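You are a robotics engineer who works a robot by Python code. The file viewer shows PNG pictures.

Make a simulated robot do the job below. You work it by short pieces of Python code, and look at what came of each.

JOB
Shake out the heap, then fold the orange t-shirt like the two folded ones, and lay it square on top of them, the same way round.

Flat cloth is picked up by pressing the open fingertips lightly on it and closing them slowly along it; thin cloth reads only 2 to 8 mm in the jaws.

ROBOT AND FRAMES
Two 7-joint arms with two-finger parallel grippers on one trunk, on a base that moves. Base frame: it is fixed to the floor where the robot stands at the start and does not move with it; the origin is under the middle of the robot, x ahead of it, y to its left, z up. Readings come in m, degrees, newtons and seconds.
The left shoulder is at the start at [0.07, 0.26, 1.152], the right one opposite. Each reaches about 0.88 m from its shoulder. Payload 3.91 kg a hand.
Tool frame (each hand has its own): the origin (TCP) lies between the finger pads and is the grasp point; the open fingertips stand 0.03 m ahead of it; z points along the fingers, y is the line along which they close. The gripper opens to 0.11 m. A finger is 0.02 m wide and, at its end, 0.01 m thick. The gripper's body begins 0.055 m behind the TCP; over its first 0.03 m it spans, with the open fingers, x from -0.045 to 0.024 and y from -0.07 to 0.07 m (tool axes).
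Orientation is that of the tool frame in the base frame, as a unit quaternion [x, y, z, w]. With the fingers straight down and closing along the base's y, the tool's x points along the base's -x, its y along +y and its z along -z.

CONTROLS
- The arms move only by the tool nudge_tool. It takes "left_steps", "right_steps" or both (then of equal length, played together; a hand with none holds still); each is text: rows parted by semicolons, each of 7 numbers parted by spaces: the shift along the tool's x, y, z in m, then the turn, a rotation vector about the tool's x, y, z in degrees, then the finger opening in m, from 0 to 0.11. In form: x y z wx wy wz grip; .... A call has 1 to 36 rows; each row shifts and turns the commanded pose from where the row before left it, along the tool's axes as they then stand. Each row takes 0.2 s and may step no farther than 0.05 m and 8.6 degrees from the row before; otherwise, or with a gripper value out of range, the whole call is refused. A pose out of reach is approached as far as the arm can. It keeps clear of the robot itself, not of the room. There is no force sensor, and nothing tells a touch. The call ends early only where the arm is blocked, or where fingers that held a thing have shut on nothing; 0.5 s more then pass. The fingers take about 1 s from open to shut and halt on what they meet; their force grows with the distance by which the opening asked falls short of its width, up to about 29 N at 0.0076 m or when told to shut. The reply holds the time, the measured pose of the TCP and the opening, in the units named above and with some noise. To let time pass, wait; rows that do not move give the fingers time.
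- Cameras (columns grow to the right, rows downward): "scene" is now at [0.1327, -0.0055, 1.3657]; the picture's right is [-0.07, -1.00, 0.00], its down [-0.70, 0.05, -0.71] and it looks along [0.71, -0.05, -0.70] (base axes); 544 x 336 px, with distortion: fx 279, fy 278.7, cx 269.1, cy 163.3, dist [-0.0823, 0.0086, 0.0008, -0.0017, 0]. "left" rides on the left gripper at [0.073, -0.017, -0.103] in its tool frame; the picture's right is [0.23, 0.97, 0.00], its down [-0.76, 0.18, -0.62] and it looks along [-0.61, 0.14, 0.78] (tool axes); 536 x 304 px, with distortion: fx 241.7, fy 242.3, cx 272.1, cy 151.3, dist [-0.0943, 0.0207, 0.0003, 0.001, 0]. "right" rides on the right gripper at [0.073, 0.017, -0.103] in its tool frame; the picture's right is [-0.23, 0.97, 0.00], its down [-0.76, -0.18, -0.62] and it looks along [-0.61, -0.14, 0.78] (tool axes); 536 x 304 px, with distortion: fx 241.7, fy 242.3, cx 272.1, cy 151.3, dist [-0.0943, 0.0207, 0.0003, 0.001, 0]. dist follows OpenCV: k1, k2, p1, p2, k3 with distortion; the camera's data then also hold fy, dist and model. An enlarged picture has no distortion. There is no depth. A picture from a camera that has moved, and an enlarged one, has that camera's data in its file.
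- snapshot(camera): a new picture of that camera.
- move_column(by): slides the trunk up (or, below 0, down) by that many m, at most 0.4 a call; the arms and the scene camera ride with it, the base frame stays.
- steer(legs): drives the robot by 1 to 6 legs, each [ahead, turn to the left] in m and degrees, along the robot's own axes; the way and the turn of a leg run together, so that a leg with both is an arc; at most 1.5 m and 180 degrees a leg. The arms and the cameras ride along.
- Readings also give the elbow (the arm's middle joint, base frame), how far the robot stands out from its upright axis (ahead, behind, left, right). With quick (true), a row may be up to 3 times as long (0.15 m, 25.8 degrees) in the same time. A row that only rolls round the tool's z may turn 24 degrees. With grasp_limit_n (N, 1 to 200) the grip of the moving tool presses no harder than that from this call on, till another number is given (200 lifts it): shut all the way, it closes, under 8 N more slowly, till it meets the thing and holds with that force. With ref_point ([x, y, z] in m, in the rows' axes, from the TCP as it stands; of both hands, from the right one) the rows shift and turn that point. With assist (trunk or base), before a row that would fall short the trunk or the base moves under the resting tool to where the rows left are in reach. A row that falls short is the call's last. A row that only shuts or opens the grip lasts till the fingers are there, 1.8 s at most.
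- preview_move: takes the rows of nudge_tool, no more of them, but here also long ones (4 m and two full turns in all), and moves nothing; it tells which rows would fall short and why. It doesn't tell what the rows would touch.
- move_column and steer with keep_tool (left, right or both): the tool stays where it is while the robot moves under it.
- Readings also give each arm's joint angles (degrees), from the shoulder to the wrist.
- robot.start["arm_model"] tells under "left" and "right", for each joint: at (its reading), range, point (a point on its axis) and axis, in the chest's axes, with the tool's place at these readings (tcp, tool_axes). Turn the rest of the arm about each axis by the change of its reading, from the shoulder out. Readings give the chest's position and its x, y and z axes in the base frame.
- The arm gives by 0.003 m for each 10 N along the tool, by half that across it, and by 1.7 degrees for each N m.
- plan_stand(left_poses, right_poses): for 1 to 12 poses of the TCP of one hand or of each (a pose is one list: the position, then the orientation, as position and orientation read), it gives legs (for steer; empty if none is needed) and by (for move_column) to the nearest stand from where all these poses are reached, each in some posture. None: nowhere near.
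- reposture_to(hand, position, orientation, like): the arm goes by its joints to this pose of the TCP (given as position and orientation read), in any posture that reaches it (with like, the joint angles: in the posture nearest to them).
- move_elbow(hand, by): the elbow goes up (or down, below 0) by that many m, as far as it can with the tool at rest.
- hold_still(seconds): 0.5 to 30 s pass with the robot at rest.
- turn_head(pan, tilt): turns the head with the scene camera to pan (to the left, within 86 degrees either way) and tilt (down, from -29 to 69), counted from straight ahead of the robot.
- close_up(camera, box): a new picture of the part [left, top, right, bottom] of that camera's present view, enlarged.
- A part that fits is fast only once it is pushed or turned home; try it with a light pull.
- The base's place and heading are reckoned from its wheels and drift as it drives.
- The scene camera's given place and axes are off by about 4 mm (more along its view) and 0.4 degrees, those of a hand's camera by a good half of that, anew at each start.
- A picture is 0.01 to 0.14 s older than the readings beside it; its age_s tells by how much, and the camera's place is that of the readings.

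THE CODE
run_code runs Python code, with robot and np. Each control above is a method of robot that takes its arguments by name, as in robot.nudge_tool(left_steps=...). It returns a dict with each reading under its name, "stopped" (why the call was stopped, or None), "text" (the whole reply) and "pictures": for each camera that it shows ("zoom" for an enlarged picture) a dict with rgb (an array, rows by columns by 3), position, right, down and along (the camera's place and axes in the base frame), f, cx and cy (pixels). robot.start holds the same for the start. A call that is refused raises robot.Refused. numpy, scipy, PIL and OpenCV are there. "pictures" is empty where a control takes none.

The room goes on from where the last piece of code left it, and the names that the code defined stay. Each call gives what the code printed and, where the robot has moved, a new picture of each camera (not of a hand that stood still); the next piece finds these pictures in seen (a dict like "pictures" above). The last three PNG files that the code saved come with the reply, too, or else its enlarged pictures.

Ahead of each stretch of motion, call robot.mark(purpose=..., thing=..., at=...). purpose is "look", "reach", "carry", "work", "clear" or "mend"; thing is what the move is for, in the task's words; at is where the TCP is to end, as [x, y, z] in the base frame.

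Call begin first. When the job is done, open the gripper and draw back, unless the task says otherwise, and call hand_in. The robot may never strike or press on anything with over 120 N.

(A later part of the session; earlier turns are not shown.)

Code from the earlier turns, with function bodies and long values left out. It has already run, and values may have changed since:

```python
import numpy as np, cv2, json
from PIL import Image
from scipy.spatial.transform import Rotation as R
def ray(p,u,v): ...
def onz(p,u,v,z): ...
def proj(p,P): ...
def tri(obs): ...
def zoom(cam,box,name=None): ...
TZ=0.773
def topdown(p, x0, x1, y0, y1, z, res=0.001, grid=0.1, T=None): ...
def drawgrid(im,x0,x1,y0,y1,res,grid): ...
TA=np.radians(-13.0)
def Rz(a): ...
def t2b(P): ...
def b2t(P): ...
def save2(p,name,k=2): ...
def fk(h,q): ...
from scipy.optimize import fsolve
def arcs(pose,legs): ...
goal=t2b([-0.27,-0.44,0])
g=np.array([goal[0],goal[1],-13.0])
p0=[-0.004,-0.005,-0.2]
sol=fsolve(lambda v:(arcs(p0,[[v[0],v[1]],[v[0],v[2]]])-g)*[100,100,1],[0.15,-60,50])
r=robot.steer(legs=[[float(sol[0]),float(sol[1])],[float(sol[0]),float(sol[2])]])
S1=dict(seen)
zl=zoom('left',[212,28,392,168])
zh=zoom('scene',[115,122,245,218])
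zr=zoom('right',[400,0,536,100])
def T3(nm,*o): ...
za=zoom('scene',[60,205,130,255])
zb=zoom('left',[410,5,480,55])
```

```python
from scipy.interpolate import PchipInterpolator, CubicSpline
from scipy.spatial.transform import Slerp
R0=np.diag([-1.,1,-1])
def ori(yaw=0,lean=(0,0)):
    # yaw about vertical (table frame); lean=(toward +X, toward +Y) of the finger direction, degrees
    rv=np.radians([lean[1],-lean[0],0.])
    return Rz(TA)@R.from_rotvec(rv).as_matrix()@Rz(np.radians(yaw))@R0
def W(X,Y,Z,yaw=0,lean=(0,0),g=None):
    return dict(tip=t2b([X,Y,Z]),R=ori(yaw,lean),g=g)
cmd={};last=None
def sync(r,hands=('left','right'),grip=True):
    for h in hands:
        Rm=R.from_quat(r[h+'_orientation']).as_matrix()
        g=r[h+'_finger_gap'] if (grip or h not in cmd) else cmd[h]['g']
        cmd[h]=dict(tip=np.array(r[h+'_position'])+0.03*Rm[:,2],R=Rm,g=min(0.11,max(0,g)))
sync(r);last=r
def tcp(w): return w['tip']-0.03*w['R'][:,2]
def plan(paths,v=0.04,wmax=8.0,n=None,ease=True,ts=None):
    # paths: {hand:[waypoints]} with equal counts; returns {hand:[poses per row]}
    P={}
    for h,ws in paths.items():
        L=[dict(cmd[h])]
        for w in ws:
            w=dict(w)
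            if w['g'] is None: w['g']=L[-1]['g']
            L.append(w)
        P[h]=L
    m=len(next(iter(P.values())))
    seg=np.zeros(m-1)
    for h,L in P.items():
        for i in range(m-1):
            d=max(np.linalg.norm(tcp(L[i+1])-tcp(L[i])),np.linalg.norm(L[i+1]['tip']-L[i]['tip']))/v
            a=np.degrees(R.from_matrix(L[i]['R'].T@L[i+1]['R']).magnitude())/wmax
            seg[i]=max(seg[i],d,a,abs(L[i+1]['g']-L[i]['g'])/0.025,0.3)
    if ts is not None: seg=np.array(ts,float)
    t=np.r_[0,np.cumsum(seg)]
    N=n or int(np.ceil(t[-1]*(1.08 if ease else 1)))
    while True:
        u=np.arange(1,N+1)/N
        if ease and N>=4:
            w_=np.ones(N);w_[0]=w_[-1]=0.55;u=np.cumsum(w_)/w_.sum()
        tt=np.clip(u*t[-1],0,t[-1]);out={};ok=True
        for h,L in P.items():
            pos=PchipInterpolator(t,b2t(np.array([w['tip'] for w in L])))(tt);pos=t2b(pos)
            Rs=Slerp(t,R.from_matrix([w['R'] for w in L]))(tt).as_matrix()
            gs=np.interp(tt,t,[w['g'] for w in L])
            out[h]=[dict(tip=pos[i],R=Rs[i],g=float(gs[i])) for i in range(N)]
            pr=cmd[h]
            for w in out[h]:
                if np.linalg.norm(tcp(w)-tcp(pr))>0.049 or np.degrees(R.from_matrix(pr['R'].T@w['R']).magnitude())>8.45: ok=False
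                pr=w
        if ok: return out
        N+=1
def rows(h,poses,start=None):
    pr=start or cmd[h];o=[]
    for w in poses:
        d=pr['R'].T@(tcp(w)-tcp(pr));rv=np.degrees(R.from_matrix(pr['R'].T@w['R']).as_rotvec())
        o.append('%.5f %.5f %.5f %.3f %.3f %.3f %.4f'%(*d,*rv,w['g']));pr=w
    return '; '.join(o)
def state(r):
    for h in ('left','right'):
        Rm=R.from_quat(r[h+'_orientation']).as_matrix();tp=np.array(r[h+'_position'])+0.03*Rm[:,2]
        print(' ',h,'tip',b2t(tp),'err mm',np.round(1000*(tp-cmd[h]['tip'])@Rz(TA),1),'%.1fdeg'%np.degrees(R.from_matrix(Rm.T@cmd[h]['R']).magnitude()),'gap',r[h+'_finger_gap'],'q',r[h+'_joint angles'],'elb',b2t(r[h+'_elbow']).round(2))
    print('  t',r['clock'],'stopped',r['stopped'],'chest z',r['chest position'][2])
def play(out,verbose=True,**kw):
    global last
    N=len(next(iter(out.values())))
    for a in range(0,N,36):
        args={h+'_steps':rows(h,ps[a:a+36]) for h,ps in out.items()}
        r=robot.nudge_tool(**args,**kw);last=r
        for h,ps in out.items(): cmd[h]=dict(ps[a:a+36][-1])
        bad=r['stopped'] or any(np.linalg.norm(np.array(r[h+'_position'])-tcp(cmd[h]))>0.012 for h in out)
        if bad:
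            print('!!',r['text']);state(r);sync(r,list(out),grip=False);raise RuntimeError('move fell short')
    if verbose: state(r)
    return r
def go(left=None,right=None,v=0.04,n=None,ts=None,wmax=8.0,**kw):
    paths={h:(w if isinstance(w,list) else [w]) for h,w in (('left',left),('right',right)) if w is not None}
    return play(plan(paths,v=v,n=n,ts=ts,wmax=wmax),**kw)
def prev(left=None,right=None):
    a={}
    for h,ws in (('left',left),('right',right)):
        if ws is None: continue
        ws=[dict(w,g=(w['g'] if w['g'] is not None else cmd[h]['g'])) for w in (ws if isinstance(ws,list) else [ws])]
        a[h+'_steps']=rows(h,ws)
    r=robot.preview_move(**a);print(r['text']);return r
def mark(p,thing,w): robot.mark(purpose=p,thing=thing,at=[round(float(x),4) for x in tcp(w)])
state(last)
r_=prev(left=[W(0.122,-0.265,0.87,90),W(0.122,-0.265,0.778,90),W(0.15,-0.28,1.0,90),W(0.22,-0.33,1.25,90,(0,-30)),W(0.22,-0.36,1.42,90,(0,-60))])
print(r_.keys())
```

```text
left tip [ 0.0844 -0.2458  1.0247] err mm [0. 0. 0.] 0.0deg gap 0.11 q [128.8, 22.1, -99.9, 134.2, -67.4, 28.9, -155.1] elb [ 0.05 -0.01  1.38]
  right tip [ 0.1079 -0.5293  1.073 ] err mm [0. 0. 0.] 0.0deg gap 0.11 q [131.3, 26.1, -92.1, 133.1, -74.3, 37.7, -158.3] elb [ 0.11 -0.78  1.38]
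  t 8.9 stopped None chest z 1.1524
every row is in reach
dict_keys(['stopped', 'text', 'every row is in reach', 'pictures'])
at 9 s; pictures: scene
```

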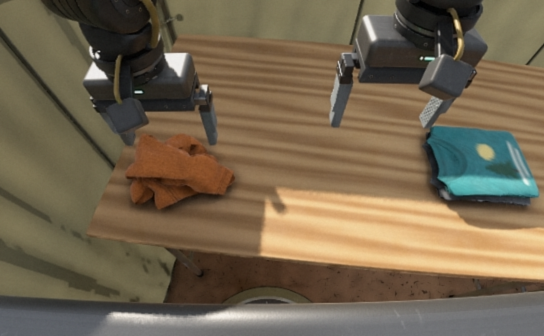

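```python
G1=W(0.122,-0.265,0.778,90,g=0.048)
mark('reach','the orange t-shirt (top sleeve)',G1)
r=go(left=W(0.105,-0.265,0.94,50,g=0.075))
e=b2t(r['left_elbow'])
if e[1]<-0.02 or e[2]>1.29:
    r=go(left=W(0.122,-0.265,0.865,90,g=0.048))
```

```text
left tip [ 0.1061 -0.2644  0.9396] err mm [ 1.1  0.6 -0.4] 0.5deg gap 0.0746 q [117.5, 16.4, -106.2, 131.3, -66.3, 14.6, -111.7] elb [ 0.1  -0.04  1.32]
  right tip [ 0.1085 -0.5285  1.0729] err mm [ 0.5  0.8 -0.1] 0.0deg gap 0.11 q [131.3, 26.1, -92.1, 133.1, -74.3, 37.7, -158.3] elb [ 0.11 -0.78  1.38]
  t 10.7 stopped None chest z 1.1522
  left tip [ 0.1227 -0.2652  0.8646] err mm [ 0.7 -0.2 -0.4] 0.3deg gap 0.0482 q [107.6, 14.2, -112.1, 126.0, -65.7, 4.1, -76.9] elb [ 0.13 -0.05  1.25]
  right tip [ 0.1083 -0.529   1.073 ] err mm [0.3 0.3 0. ] 0.0deg gap 0.11 q [131.3, 26.1, -92.1, 133.1, -74.3, 37.7, -158.3] elb [ 0.11 -0.78  1.38]
  t 12.3 stopped None chest z 1.1523
at 12 s; pictures: scene, left
```

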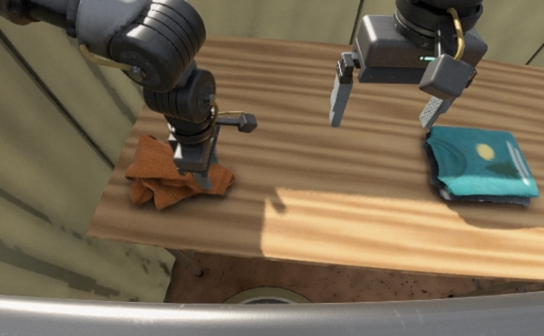

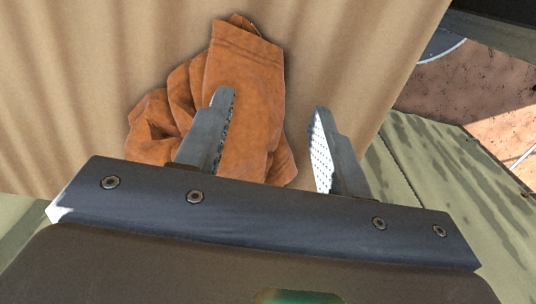

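```python
z2=zoom('left',[170,0,350,130])
def overlay(p,pts,name,k=2):
    im=np.array(Image.fromarray(p['rgb']).resize((int(p['rgb'].shape[1]*k),int(p['rgb'].shape[0]*k)),Image.BICUBIC))
    for P in pts:
        uv=(proj(p,np.atleast_2d(P))+0.5)*k-0.5
        if len(uv)==1: cv2.drawMarker(im,tuple(int(a) for a in uv[0]),(0,255,0),0,12,1)
        else: cv2.polylines(im,[uv.astype(np.int32)],True,(0,255,255),1)
    Image.fromarray(im).save(name)
def feet(w):
    o=[]
    for s_ in (1,-1):
        o.append(np.array([w['tip']+w['R']@np.array([a,s_*(w['g']/2+b),0]) for a,b in ((-.01,0),(.01,0),(.01,.01),(-.01,.01))]))
    return o
overlay(z2,feet(G1)+[t2b([0.1161,-0.2785,0.7804]),t2b([0.1747,-0.2927,0.7895])],'a.png')
print(z2['rgb'].shape)
```

```text
(306, 536, 3)
at 12 s; pictures: a.png
```

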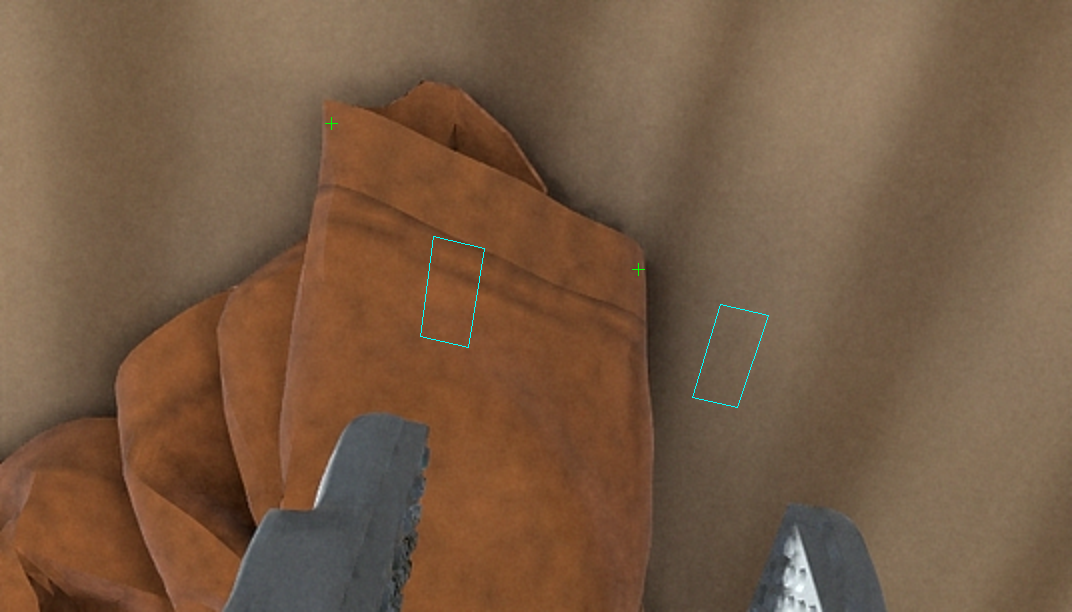

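```python
G1=W(0.120,-0.266,0.778,90,g=0.048)
mark('reach','the orange t-shirt (top sleeve)',G1)
r=go(left=G1,v=0.025)
def pinch(hands,step=0.007):
    out={}
    n=max(int(np.ceil(cmd[h]['g']/step)) for h in hands)
    for h in hands:
        out[h]=[dict(cmd[h],g=float(g)) for g in np.linspace(cmd[h]['g'],0,n+1)[1:]]+[dict(cmd[h],g=0.0)]
    return play(out)
Image.fromarray(r['pictures']['left']['rgb']).save('a.png')
r=pinch(['left'])
Image.fromarray(r['pictures']['left']['rgb']).save('b.png')
```

```text
left tip [ 0.1212 -0.2653  0.7855] err mm [1.2 0.7 7.5] 1.3deg gap 0.0482 q [97.1, 12.1, -117.2, 121.7, -64.8, -8.1, -79.8] elb [ 0.15 -0.06  1.18]
  right tip [ 0.1061 -0.5291  1.0734] err mm [-1.8  0.2  0.4] 0.1deg gap 0.11 q [131.2, 26.1, -92.1, 133.2, -74.3, 37.6, -158.2] elb [ 0.12 -0.78  1.38]
  t 13.6 stopped None chest z 1.1528
Traceback (most recent call last):
  File "code15", line 11, in <module>
    Image.fromarray(r['pictures']['left']['rgb']).save('a.png')
                    ~~~~~~~~~~~~~^^^^^^^^
KeyError: 'left'
at 14 s; pictures: scene, left
```

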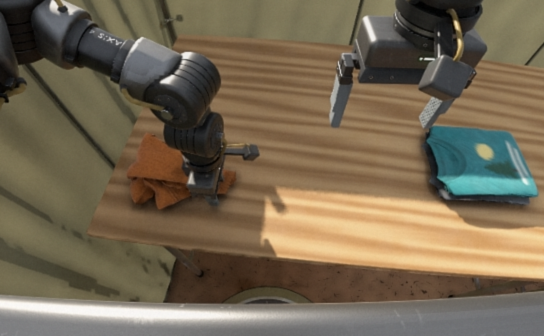

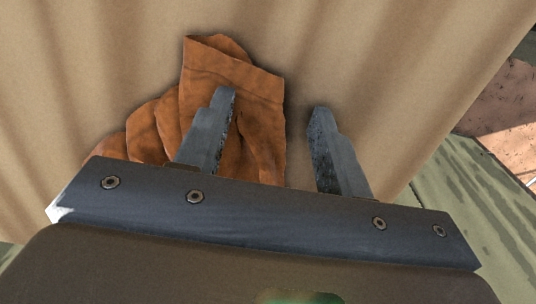

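```python
def pinch(hands,step=0.007,dz=None):
    out={}
    n=max(int(np.ceil(cmd[h]['g']/step)) for h in hands)
    for h in hands:
        base=dict(cmd[h])
        pre=[]
        if dz is not None:
            base['tip']=base['tip']+np.array([0,0,dz[h]]);pre=[dict(base)]
        out[h]=pre+[dict(base,g=float(g)) for g in np.linspace(cmd[h]['g'],0,n+1)[1:]]+[dict(base,g=0.0)]
    return play(out)
r=pinch(['left'],dz={'left':0.0062})
```

```text
left tip [ 0.122  -0.2662  0.7869] err mm [ 2.  -0.2  2.7] 0.7deg gap 0.0073 q [97.3, 12.5, -116.8, 121.7, -64.7, -7.4, -80.2] elb [ 0.15 -0.06  1.19]
  right tip [ 0.1079 -0.5292  1.073 ] err mm [-0.   0.1  0. ] 0.0deg gap 0.11 q [131.3, 26.1, -92.1, 133.1, -74.3, 37.7, -158.3] elb [ 0.11 -0.78  1.38]
  t 20.8 stopped None chest z 1.1523
at 21 s; pictures: scene, left
```

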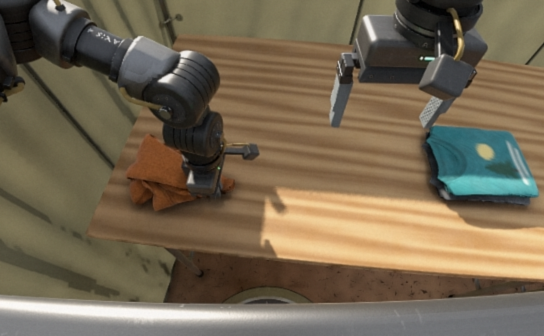

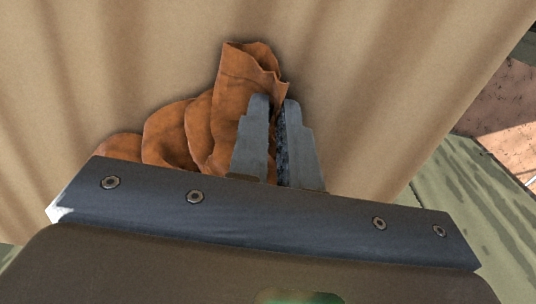

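```python
w=W(0.17,-0.31,1.02,90)
mark('work','the orange t-shirt (lift the heap to shake it out)',w)
r=go(left=[W(0.122,-0.268,0.85,90),w],v=0.035)
```

```text
left tip [ 0.1704 -0.3096  1.0197] err mm [ 0.4  0.4 -0.3] 0.1deg gap 0.0029 q [125.4, 9.9, -105.1, 110.9, -68.8, 29.6, -84.3] elb [ 0.09 -0.08  1.36]
  right tip [ 0.1084 -0.5288  1.0729] err mm [ 0.5  0.5 -0.1] 0.0deg gap 0.11 q [131.3, 26.1, -92.1, 133.1, -74.3, 37.8, -158.3] elb [ 0.11 -0.78  1.38]
  t 23.0 stopped None chest z 1.1522
at 23 s; pictures: scene, left
```

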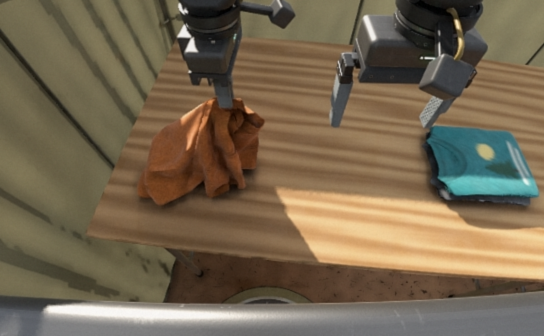

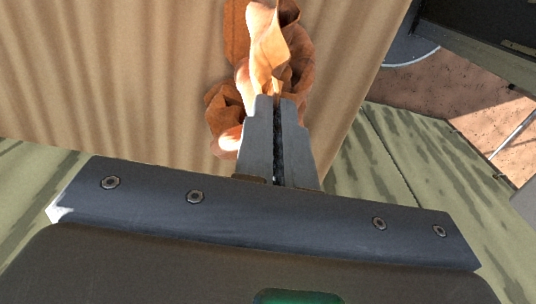

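```python
z1=zoom('scene',[125,80,295,215]);save2(z1,'a.png')
z2=zoom('left',[180,0,380,130]);save2(z2,'b.png')
z3=robot.snapshot(camera='right')['pictures']['right'];save2(z3,'c.png')
```

```text
at 24 s; pictures: a.png, b.png, c.png
```

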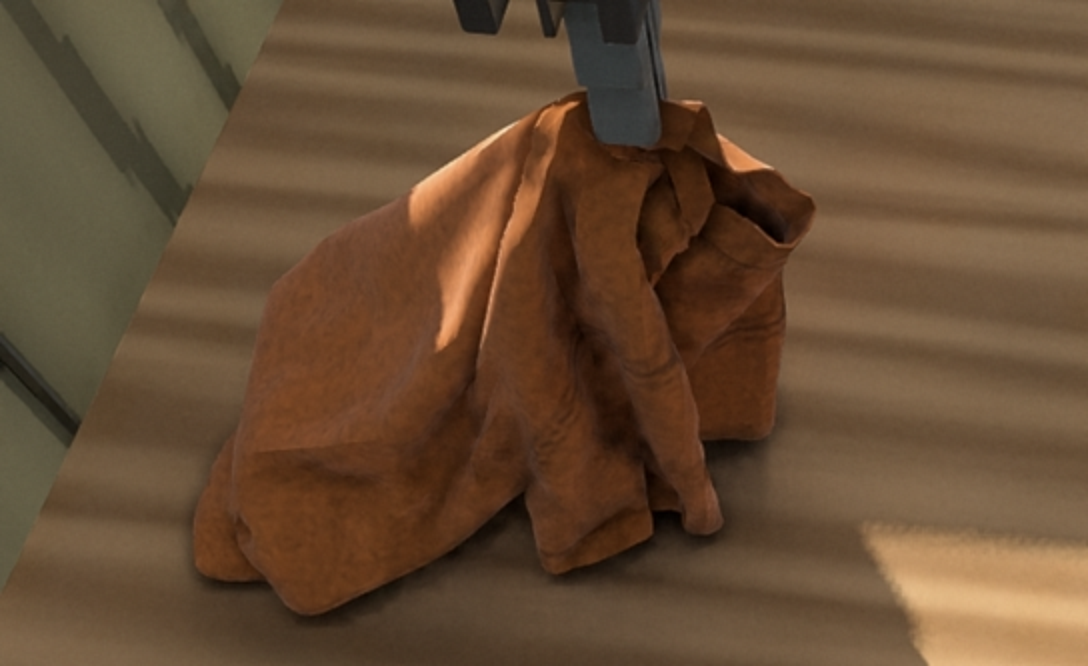

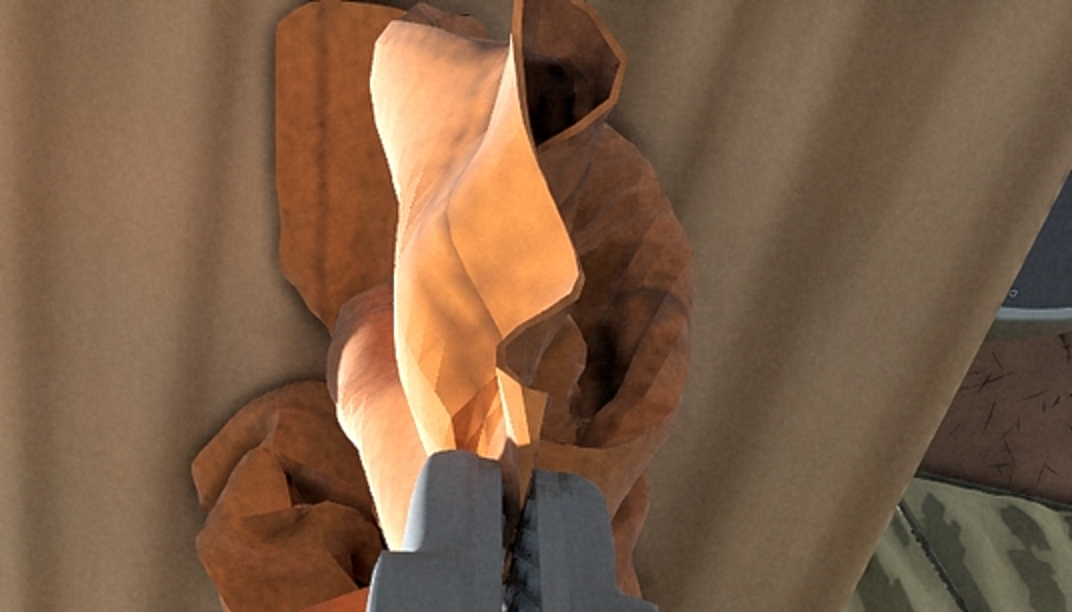

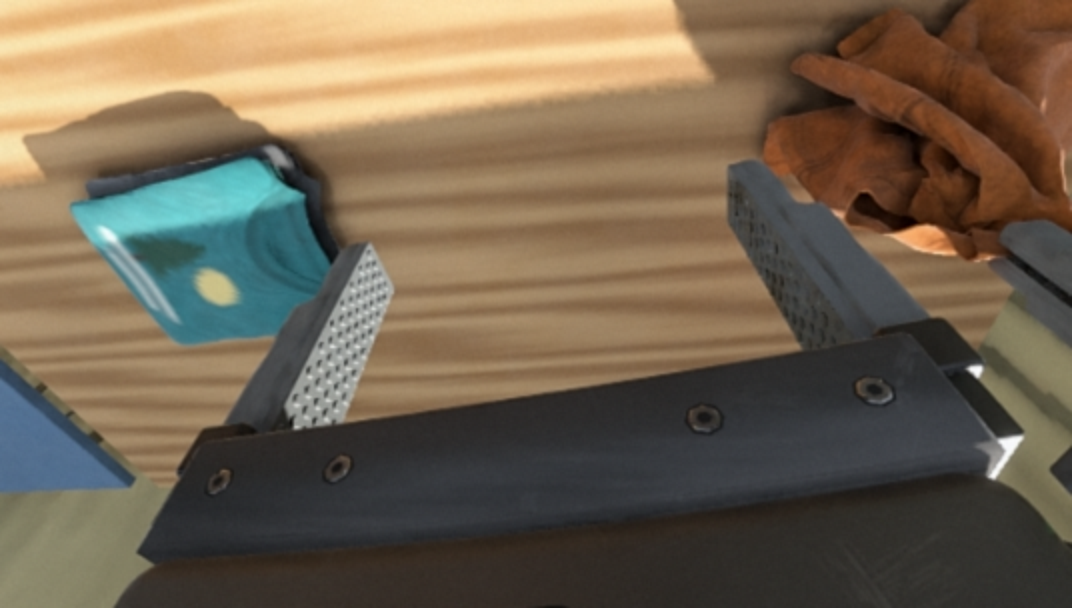

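```python
w=W(0.25,-0.36,1.30,90,(0,-45))
mark('work','the orange t-shirt (lift the heap to shake it out)',w)
r=go(left=[w],v=0.035)
r=robot.turn_head(pan=-1,tilt=36)
```

```text
left tip [ 0.2507 -0.3596  1.2997] err mm [ 0.7  0.4 -0.3] 0.4deg gap 0.0029 q [130.8, 19.7, -91.3, 74.1, -59.5, 56.9, -98.1] elb [ 0.05 -0.02  1.39]
  right tip [ 0.1084 -0.5289  1.0729] err mm [ 0.4  0.4 -0.1] 0.0deg gap 0.11 q [131.3, 26.1, -92.1, 133.1, -74.3, 37.8, -158.3] elb [ 0.11 -0.78  1.38]
  t 26.4 stopped None chest z 1.1522
at 28 s; pictures: scene, left
```

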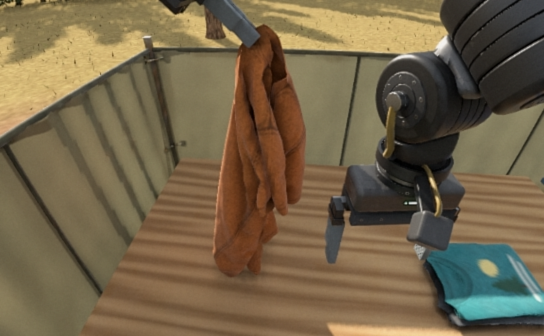

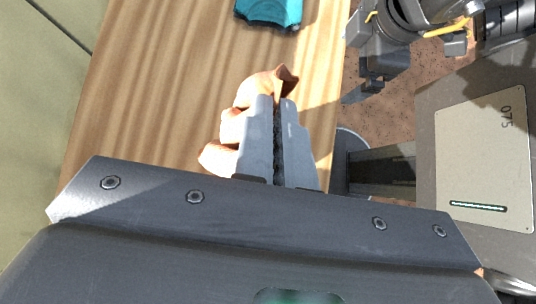

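```python
def tile(cam,box,name,nx=1,ny=2,k=1.5):
    # mosaic of enlarged pictures re-projected on one pinhole view
    base=zoom(cam,box)
    l,t,r_,b=box
    ps=[]
    for j in range(ny):
        for i in range(nx):
            bb=[l+(r_-l)*i/nx-3,t+(b-t)*j/ny-3,l+(r_-l)*(i+1)/nx+3,t+(b-t)*(j+1)/ny+3]
            Wd,Ht=(544,336) if cam=='scene' else (536,304)
            bb=[max(0,bb[0]),max(0,bb[1]),min(Wd,bb[2]),min(Ht,bb[3])]
            ps.append(zoom(cam,bb))
    full=robot.snapshot(camera=cam)['pictures'][cam]
    f=np.median([p['f'] for p in ps])*k
    ax=np.array([full['right'],full['down'],full['along']])
    cs=np.array([ray(full,u,v)[1] for u,v in ((l,t),(r_,t),(l,b),(r_,b))])@ax.T
    cs=cs[:,:2]/cs[:,2:]*f
    x0,y0=cs.min(0);x1,y1=cs.max(0)
    Wd,Ht=int(x1-x0),int(y1-y0)
    V=dict(position=full['position'],right=full['right'],down=full['down'],along=full['along'],f=f,cx=-x0,cy=-y0)
    uu,vv=np.meshgrid(np.arange(Wd),np.arange(Ht))
    D=np.stack([(uu+x0)/f,(vv+y0)/f,np.ones_like(uu,float)],-1).reshape(-1,3)@ax
    acc=np.zeros((Ht,Wd,3));ws=np.zeros((Ht,Wd,1))
    for p,wt in [(full,1e-4),(base,1e-2)]+[(p,1) for p in ps]:
        uv=proj(p,np.array(p['position'])+D).astype(np.float32).reshape(Ht,Wd,2)
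        h_,w_=p['rgb'].shape[:2]
        m=np.clip(np.minimum(np.minimum(uv[...,0],w_-1-uv[...,0]),np.minimum(uv[...,1],h_-1-uv[...,1]))/15,0,1)[...,None]*wt
        acc+=cv2.remap(p['rgb'],uv[...,0],uv[...,1],cv2.INTER_CUBIC)*m;ws+=m
    V['rgb']=np.clip(acc/np.maximum(ws,1e-9),0,255).astype(np.uint8)
    if name: Image.fromarray(bright(V['rgb'])).save(name)
    return V
def bright(im,g=0.75): return (255*(im/255.)**g).astype(np.uint8)
V=tile('scene',[195,15,325,290],'a.png',1,3,1.2);print(V['rgb'].shape)
z3=robot.snapshot(camera='right')['pictures']['right'];save2(z3,'c.png')
```

```text
(1117, 529, 3)
at 30 s; pictures: a.png, c.png
```

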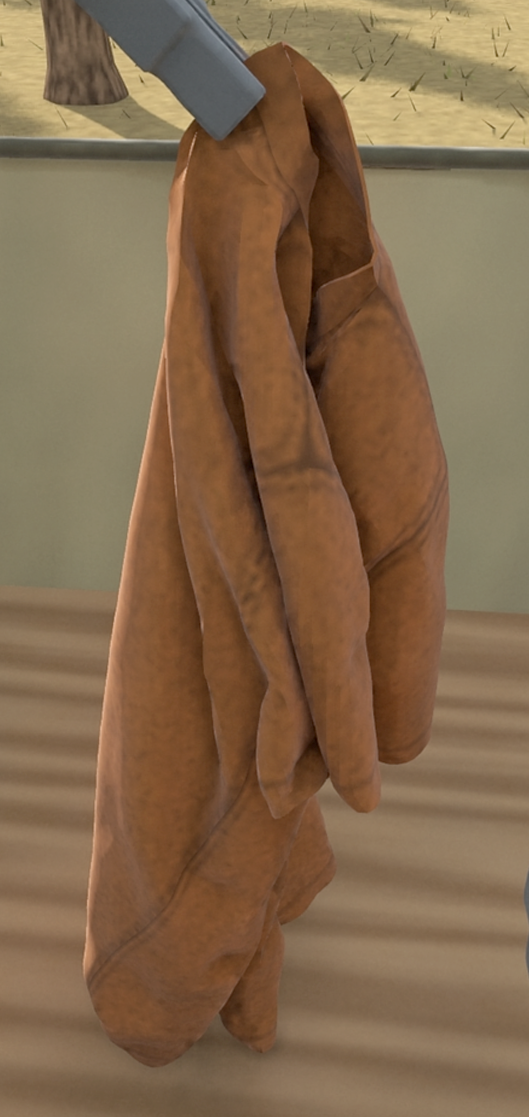

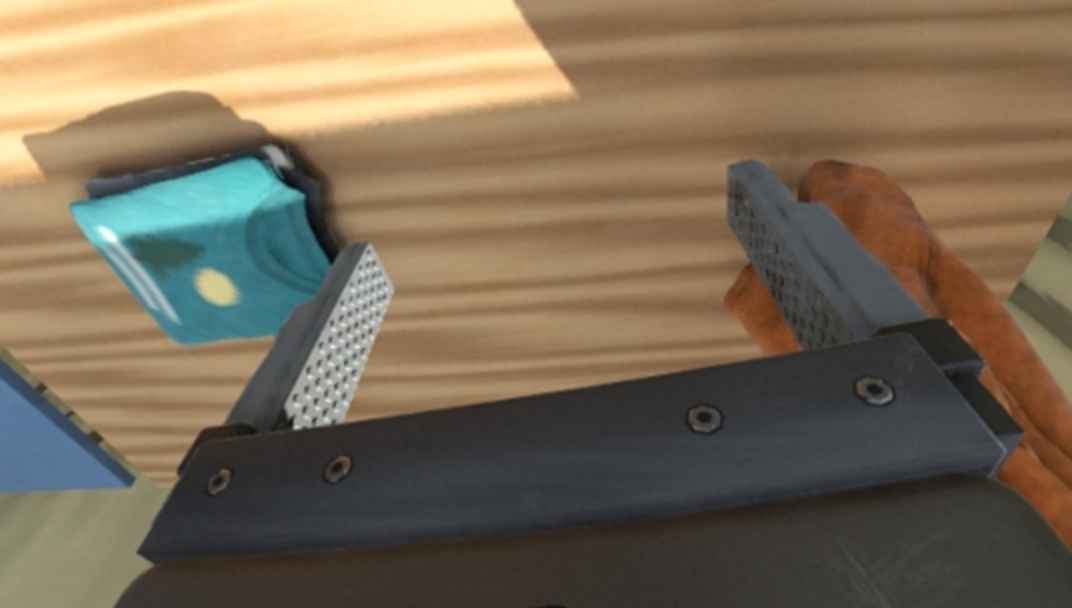

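```python
def sv(p,name,k=2,g=0.7):
    Image.fromarray(bright(p['rgb'],g)).resize((int(p['rgb'].shape[1]*k),int(p['rgb'].shape[0]*k)),Image.BICUBIC).save(name)
V=tile('scene',[225,18,315,150],'a.png',1,2,1.2)
V=tile('scene',[205,150,315,285],'b.png',1,2,1.2)
z2=zoom('left',[185,55,335,185]);sv(z2,'c.png',2,1.0)
```

```text
at 30 s; pictures: a.png, b.png, c.png
```

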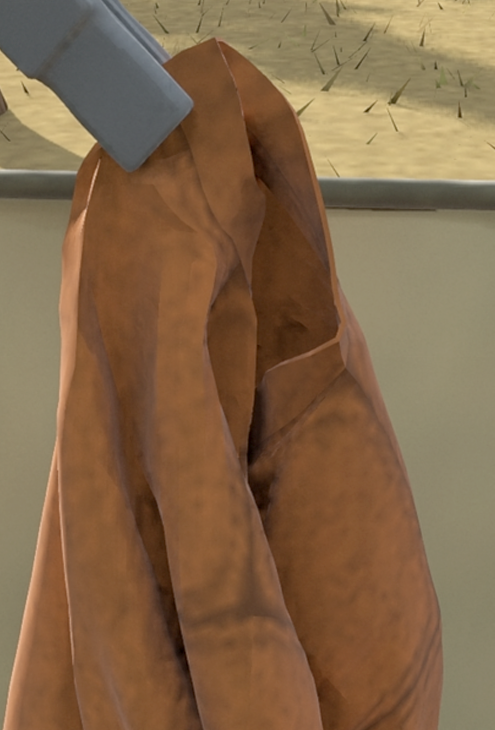

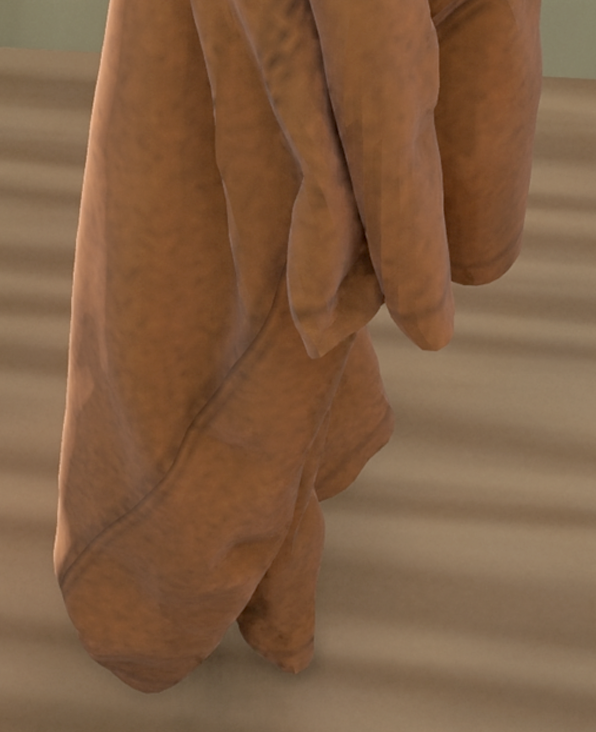

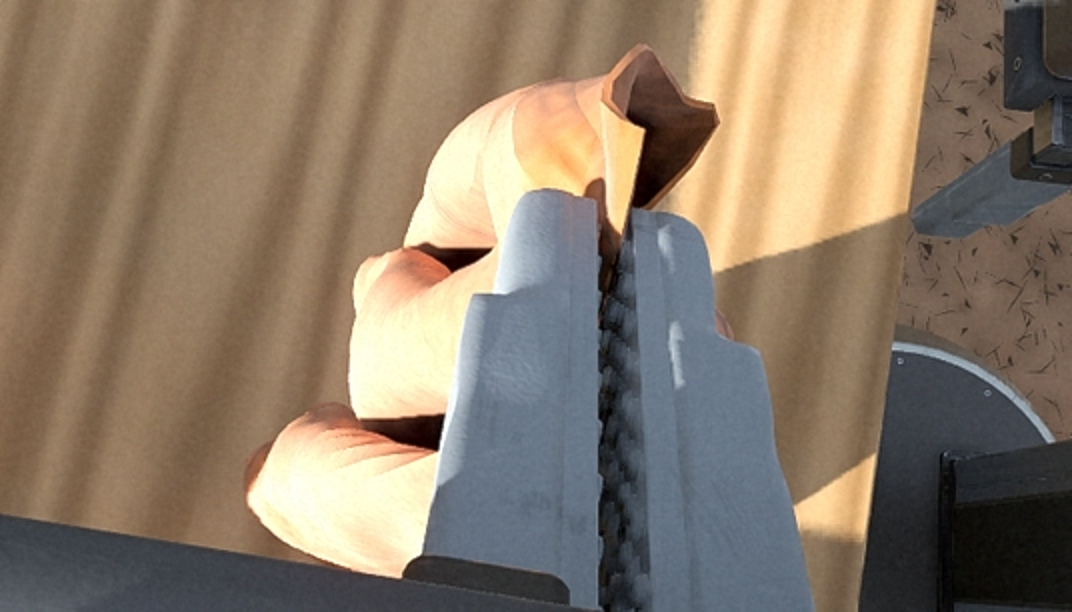

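```python
V=tile('scene',[195,15,325,290],None,1,3,1.2)
def onX(p,u,v,X):
    o,d=ray(p,u,v);o=b2t(o);d=d@Rz(TA);return o+d*(X-o[0])/d[0]
for nm,uv in dict(tipc=(243,118),top=(283,45),neck2=(375,265),Tj=(300,472),sh2=(447,480),arm2=(370,570),cuff2=(410,762),end1=(360,810),end0=(278,817),low=(155,1065),low2=(260,1050),low3=(333,875)).items():
    print(nm,onX(V,*uv,0.23),onX(V,*uv,0.27))
r_=prev(right=[W(0.26,-0.56,1.15,-90,(0,70)),W(0.26,-0.42,1.12,-90,(0,70)),W(0.25,-0.58,1.30,-90,(0,45))])
```

```text
tipc [ 0.23   -0.3555  1.302 ] [ 0.27   -0.3499  1.2934]
top [ 0.23   -0.3678  1.3222] [ 0.27   -0.3636  1.3158]
neck2 [ 0.23   -0.3971  1.2584] [ 0.27   -0.3962  1.2449]
Tj [ 0.23   -0.3727  1.1813] [ 0.27   -0.3691  1.159 ]
sh2 [ 0.23   -0.4262  1.1807] [ 0.27   -0.4286  1.1583]
arm2 [ 0.23   -0.3998  1.1397] [ 0.27   -0.3992  1.1127]
cuff2 [ 0.23   -0.421   1.0395] [ 0.27   -0.4228  1.0012]
end1 [ 0.23   -0.4001  1.0076] [ 0.27   -0.3995  0.9657]
end0 [ 0.23   -0.3624  0.9995] [ 0.27   -0.3576  0.9566]
low [ 0.23   -0.2878  0.7856] [ 0.27   -0.2746  0.7186]
low2 [ 0.23   -0.3498  0.8096] [ 0.27   -0.3436  0.7453]
low3 [ 0.23   -0.3885  0.9619] [ 0.27   -0.3867  0.9148]
every row is in reach
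at 30 s; pictures: scene, 059_zoom.png, 060_zoom.png, 061_zoom.png
```

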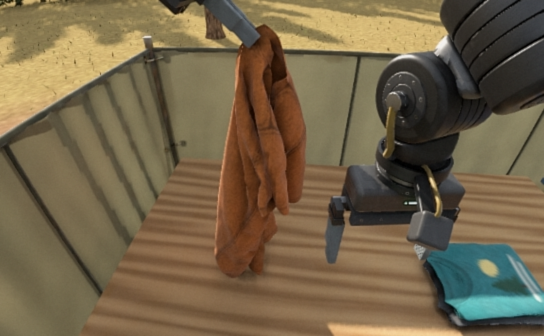

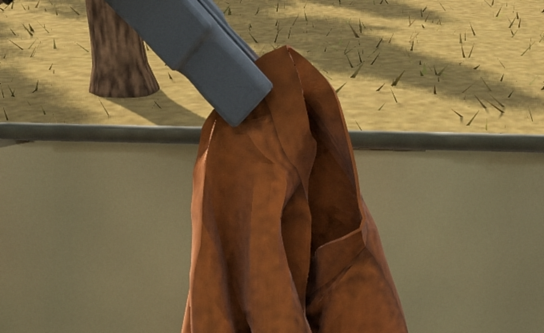

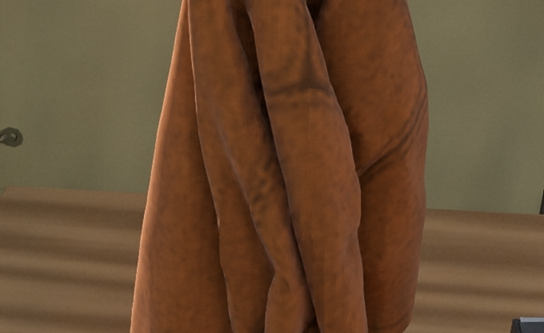

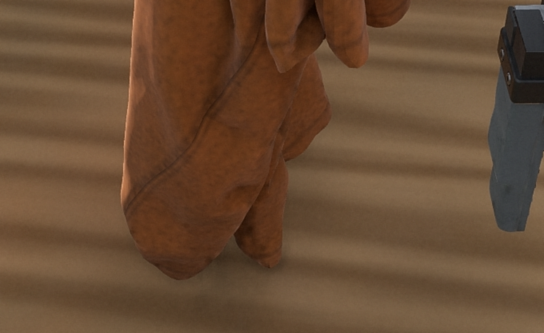

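```python
w=W(0.26,-0.54,1.21,-90,(0,85),g=0.08)
prev(right=[w,W(0.26,-0.41,1.16,-90,(0,85))])
mark('reach','the orange t-shirt (free shoulder)',W(0.26,-0.41,1.16,-90,(0,85)))
r=go(right=[w])
```

```text
every row is in reach
  left tip [ 0.2509 -0.3595  1.3   ] err mm [ 0.9  0.5 -0. ] 0.4deg gap 0.0029 q [130.9, 19.6, -91.5, 73.9, -59.6, 57.1, -98.2] elb [ 0.04 -0.02  1.39]
  right tip [ 0.2601 -0.5398  1.2106] err mm [0.1 0.2 0.6] 0.0deg gap 0.08 q [87.8, 65.0, -68.7, 111.5, -19.9, 38.6, -86.2] elb [ 0.06 -0.98  1.16]
  t 34.2 stopped None chest z 1.1518
at 34 s; pictures: scene, right
```

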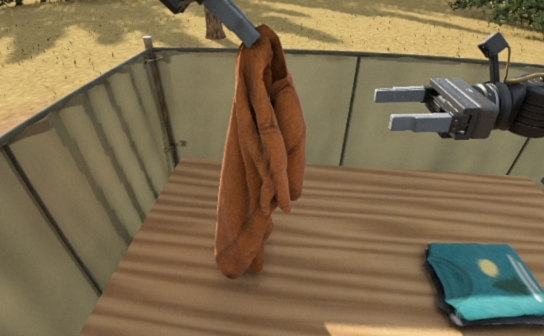

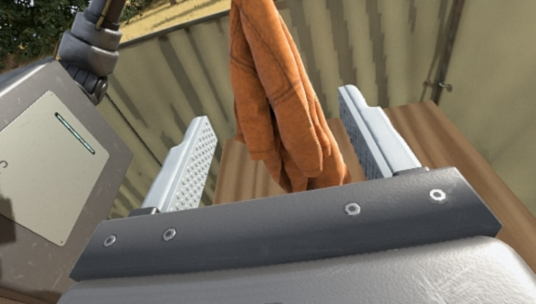

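```python
Vr=tile('right',[215,0,365,200],'a.png',1,2,1.3)
Vs=tile('scene',[195,15,325,290],'b.png',1,3,1.2)
```

```text
at 34 s; pictures: a.png, b.png
```

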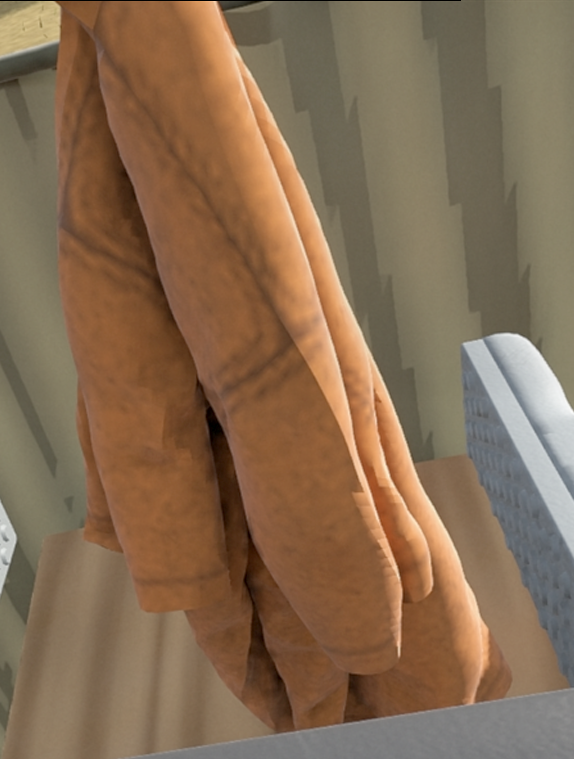

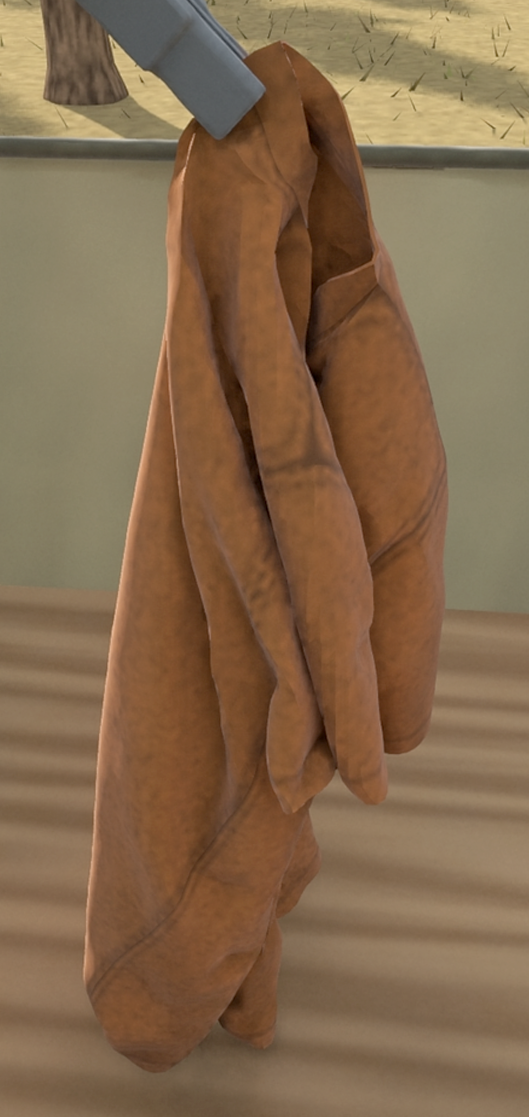

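```python
def T1(nm,*o):
    X,e=tri(o);print(nm,b2t(X),e);return X
T1('TA',(Vs,310,465),(Vr,62,228))
T1('TB',(Vs,446,468),(Vr,297,345))
T1('armB',(Vs,372,565),(Vr,225,397))
T1('neckB',(Vs,378,287),(Vr,100,42))
T1('cuffA',(Vs,380,803),(Vr,142,610))
T1('cuffB',(Vs,415,750),(Vr,365,673))
T1('end0',(Vs,288,810),(Vr,85,540))
```

```text
TA [ 0.2077 -0.3784  1.1954] [0.0008, 0.0008]
TB [ 0.2745 -0.4277  1.1616] [0.0007, 0.0007]
armB [ 0.2463 -0.3997  1.132 ] [0.0012, 0.0012]
neckB [ 0.2392 -0.3984  1.2465] [0.001, 0.001]
cuffA [ 0.1929 -0.4092  1.0498] [0.001, 0.001]
cuffB [ 0.2767 -0.4247  1.0032] [0.0006, 0.0006]
end0 [ 0.1706 -0.3745  1.0649] [0.0019, 0.0019]
at 34 s; pictures: none, as the robot has not moved
```

```python
def rotW(w,ang,about=None):
    Q=Rz(np.radians(ang));c=w['tip'] if about is None else about
    return dict(tip=c+Q@(w['tip']-c),R=Q@w['R'],g=w['g'])
w=rotW(cmd['left'],80)
p=prev(left=[w])
if 'every row' in p['text']:
    mark('work','the orange t-shirt (turn its shoulder to the right hand)',w)
    r=go(left=[w],wmax=7)
    r=robot.hold_still(seconds=1.0)
    Vr=tile('right',[195,0,365,200],'a.png',1,2,1.3)
    Vs=tile('scene',[195,15,345,290],'b.png',1,3,1.2)
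```

```text
every row is in reach
  left tip [ 0.2504 -0.3587  1.3003] err mm [0.4 1.3 0.3] 0.4deg gap 0.0029 q [149.6, 9.8, -95.6, 99.3, -72.7, 14.3, -9.2] elb [-0.03 -0.1   1.48]
  right tip [ 0.2604 -0.5394  1.2105] err mm [0.4 0.6 0.5] 0.1deg gap 0.08 q [87.6, 65.0, -68.8, 111.5, -19.8, 38.7, -86.4] elb [ 0.06 -0.98  1.16]
  t 37.3 stopped None chest z 1.153
at 39 s; pictures: scene, left, a.png, b.png
```

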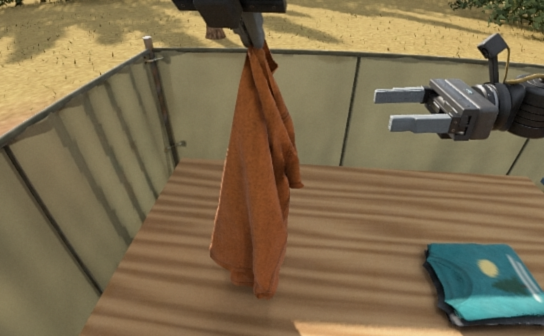

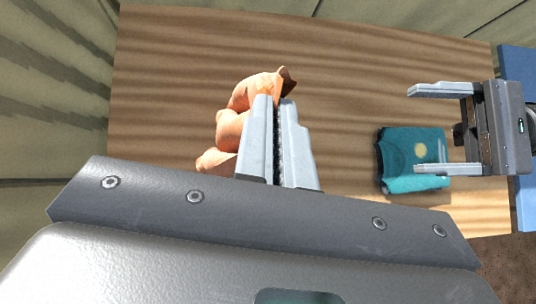

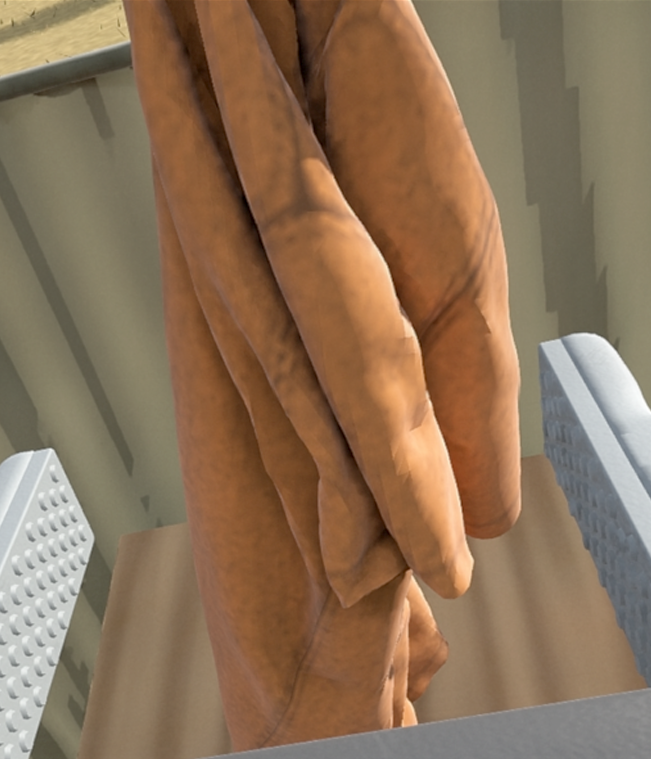

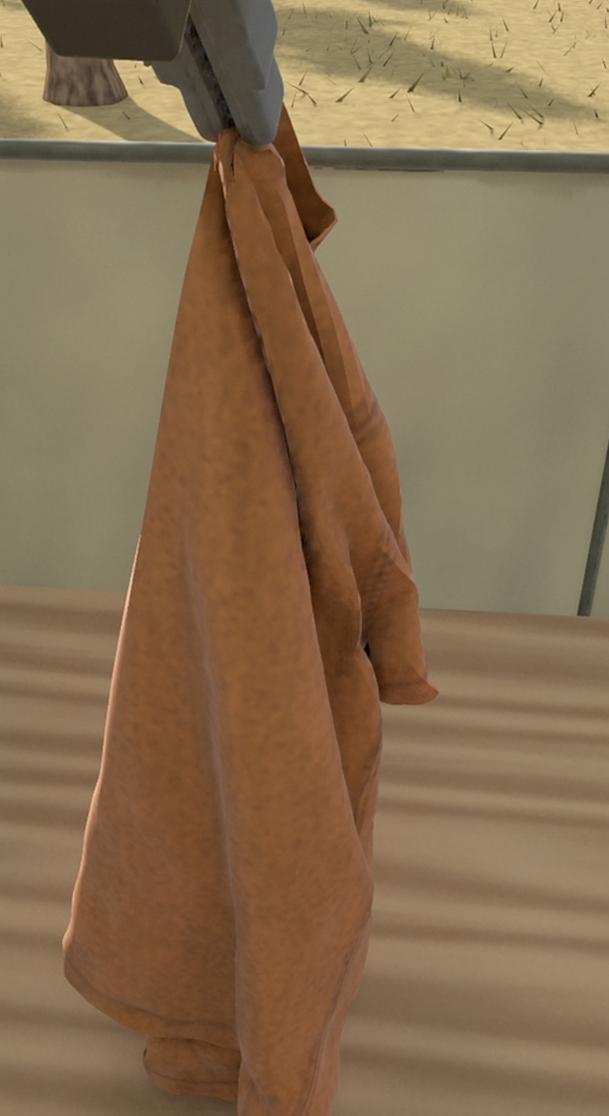

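```python
TAp=T1('TA',(Vs,377,402),(Vr,303,210))
T1('seamL',(Vs,352,432),(Vr,262,228))
T1('end0',(Vs,437,693),(Vr,343,605))
T1('bump',(Vs,412,575),(Vr,320,470))
def onY(p,u,v,Y):
    o,d=ray(p,u,v);o=b2t(o);d=d@Rz(TA);return o+d*(Y-o[1])/d[1]
for uv in [(256,222),(352,213),(180,215),(240,205)]: print(uv,onY(Vr,*uv,-0.385),onY(Vr,*uv,-0.395))
```

```text
TA [ 0.2617 -0.4     1.1957] [0.0003, 0.0003]
seamL [ 0.2475 -0.3913  1.19  ] [0.0002, 0.0002]
end0 [ 0.2467 -0.4331  1.0642] [0.0017, 0.0017]
bump [ 0.2511 -0.42    1.1202] [0.0043, 0.0043]
(256, 222) [ 0.2453 -0.385   1.1896] [ 0.2465 -0.395   1.1934]
(352, 213) [ 0.2755 -0.385   1.1852] [ 0.2755 -0.395   1.1891]
(180, 215) [ 0.2227 -0.385   1.1974] [ 0.2246 -0.395   1.2008]
(240, 205) [ 0.2418 -0.385   1.1959] [ 0.2431 -0.395   1.1994]
at 39 s; pictures: none, as the robot has not moved
```

```python
w=W(0.2605,-0.379,1.193,-90,(0,85),g=0.042)
mark('reach','the orange t-shirt (shoulder)',w)
r=go(right=[W(0.2605,-0.43,1.194,-90,(0,85),g=0.042),w],ts=[3,2.5],n=7)
pa=robot.snapshot(camera='right')['pictures']['right'];save2(pa,'a.png')
Vs=tile('scene',[215,30,345,160],'b.png',1,2,1.2)
```

```text
left tip [ 0.2505 -0.3591  1.3001] err mm [0.5 0.9 0.1] 0.4deg gap 0.0029 q [149.5, 9.8, -95.6, 99.3, -72.7, 14.3, -9.3] elb [-0.03 -0.1   1.48]
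  right tip [ 0.2606 -0.3788  1.1928] err mm [ 0.1  0.2 -0.2] 0.2deg gap 0.0418 q [87.7, 44.2, -71.9, 112.7, -19.7, 16.8, -86.5] elb [ 0.15 -0.88  1.15]
  t 41.0 stopped None chest z 1.1532
at 42 s; pictures: scene, right, a.png, b.png
```

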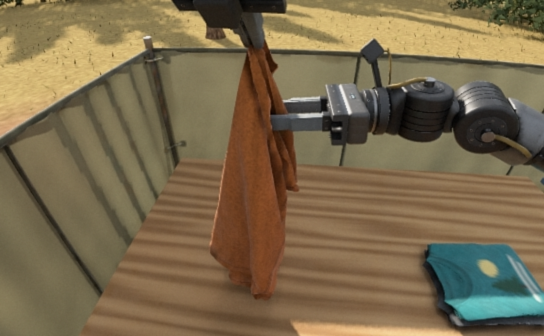

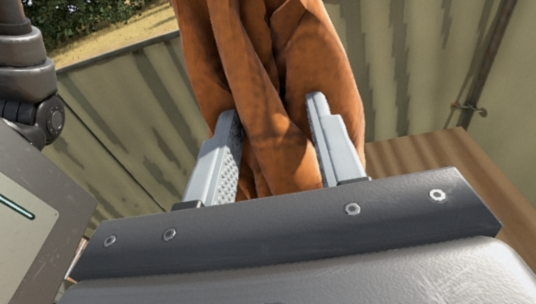

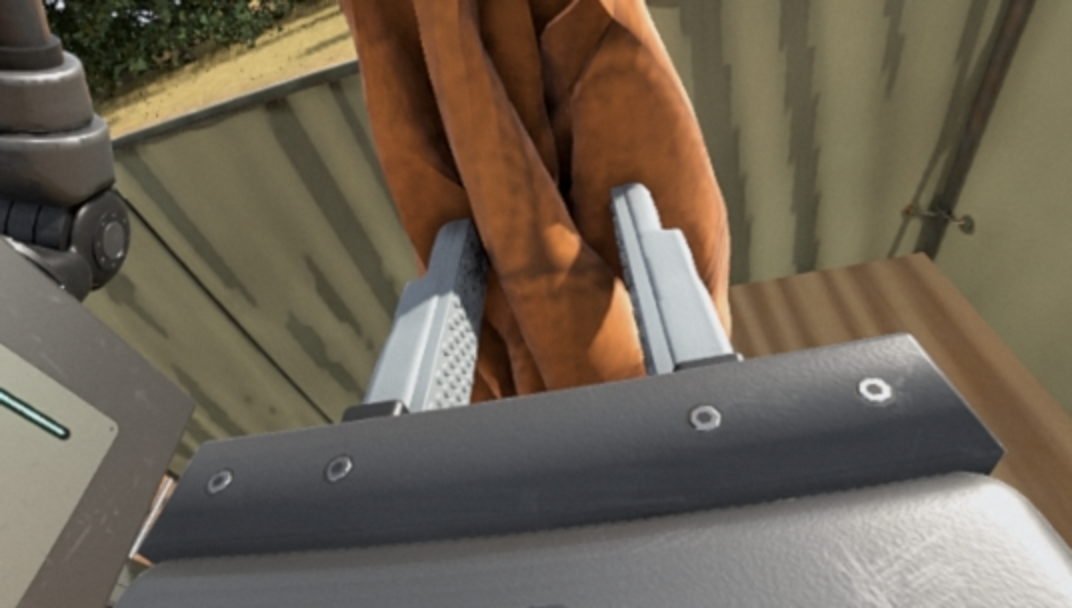

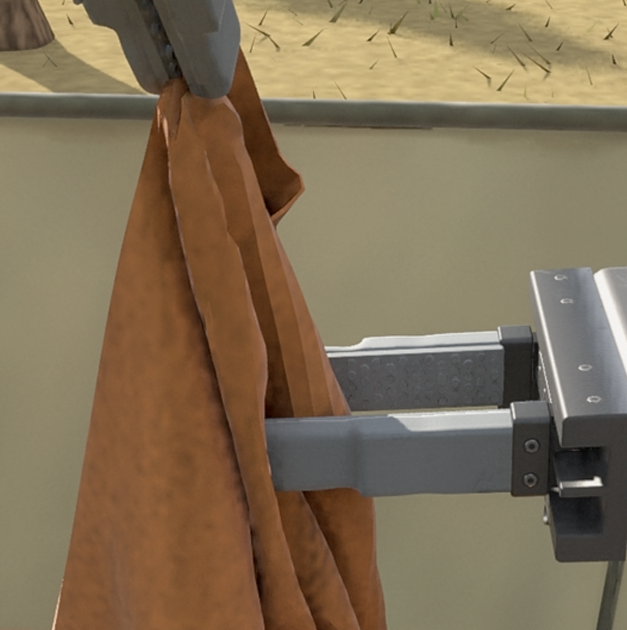

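```python
def grip(**k):
    return play({h:[dict(cmd[h],g=g)] for h,g in k.items()})
r=grip(right=0.0)
Vr=zoom('right',[195,40,345,190]);sv(Vr,'a.png',2,0.9)
```

```text
left tip [ 0.2506 -0.3591  1.3   ] err mm [ 0.6  0.9 -0. ] 0.4deg gap 0.0029 q [149.5, 9.8, -95.6, 99.3, -72.7, 14.3, -9.3] elb [-0.03 -0.1   1.48]
  right tip [ 0.2604 -0.3791  1.1928] err mm [-0.1 -0.1 -0.2] 0.2deg gap 0.0038 q [87.6, 44.2, -71.8, 112.7, -19.7, 16.8, -86.5] elb [ 0.15 -0.88  1.15]
  t 46.9 stopped None chest z 1.1532
at 47 s; pictures: scene, right, a.png
```

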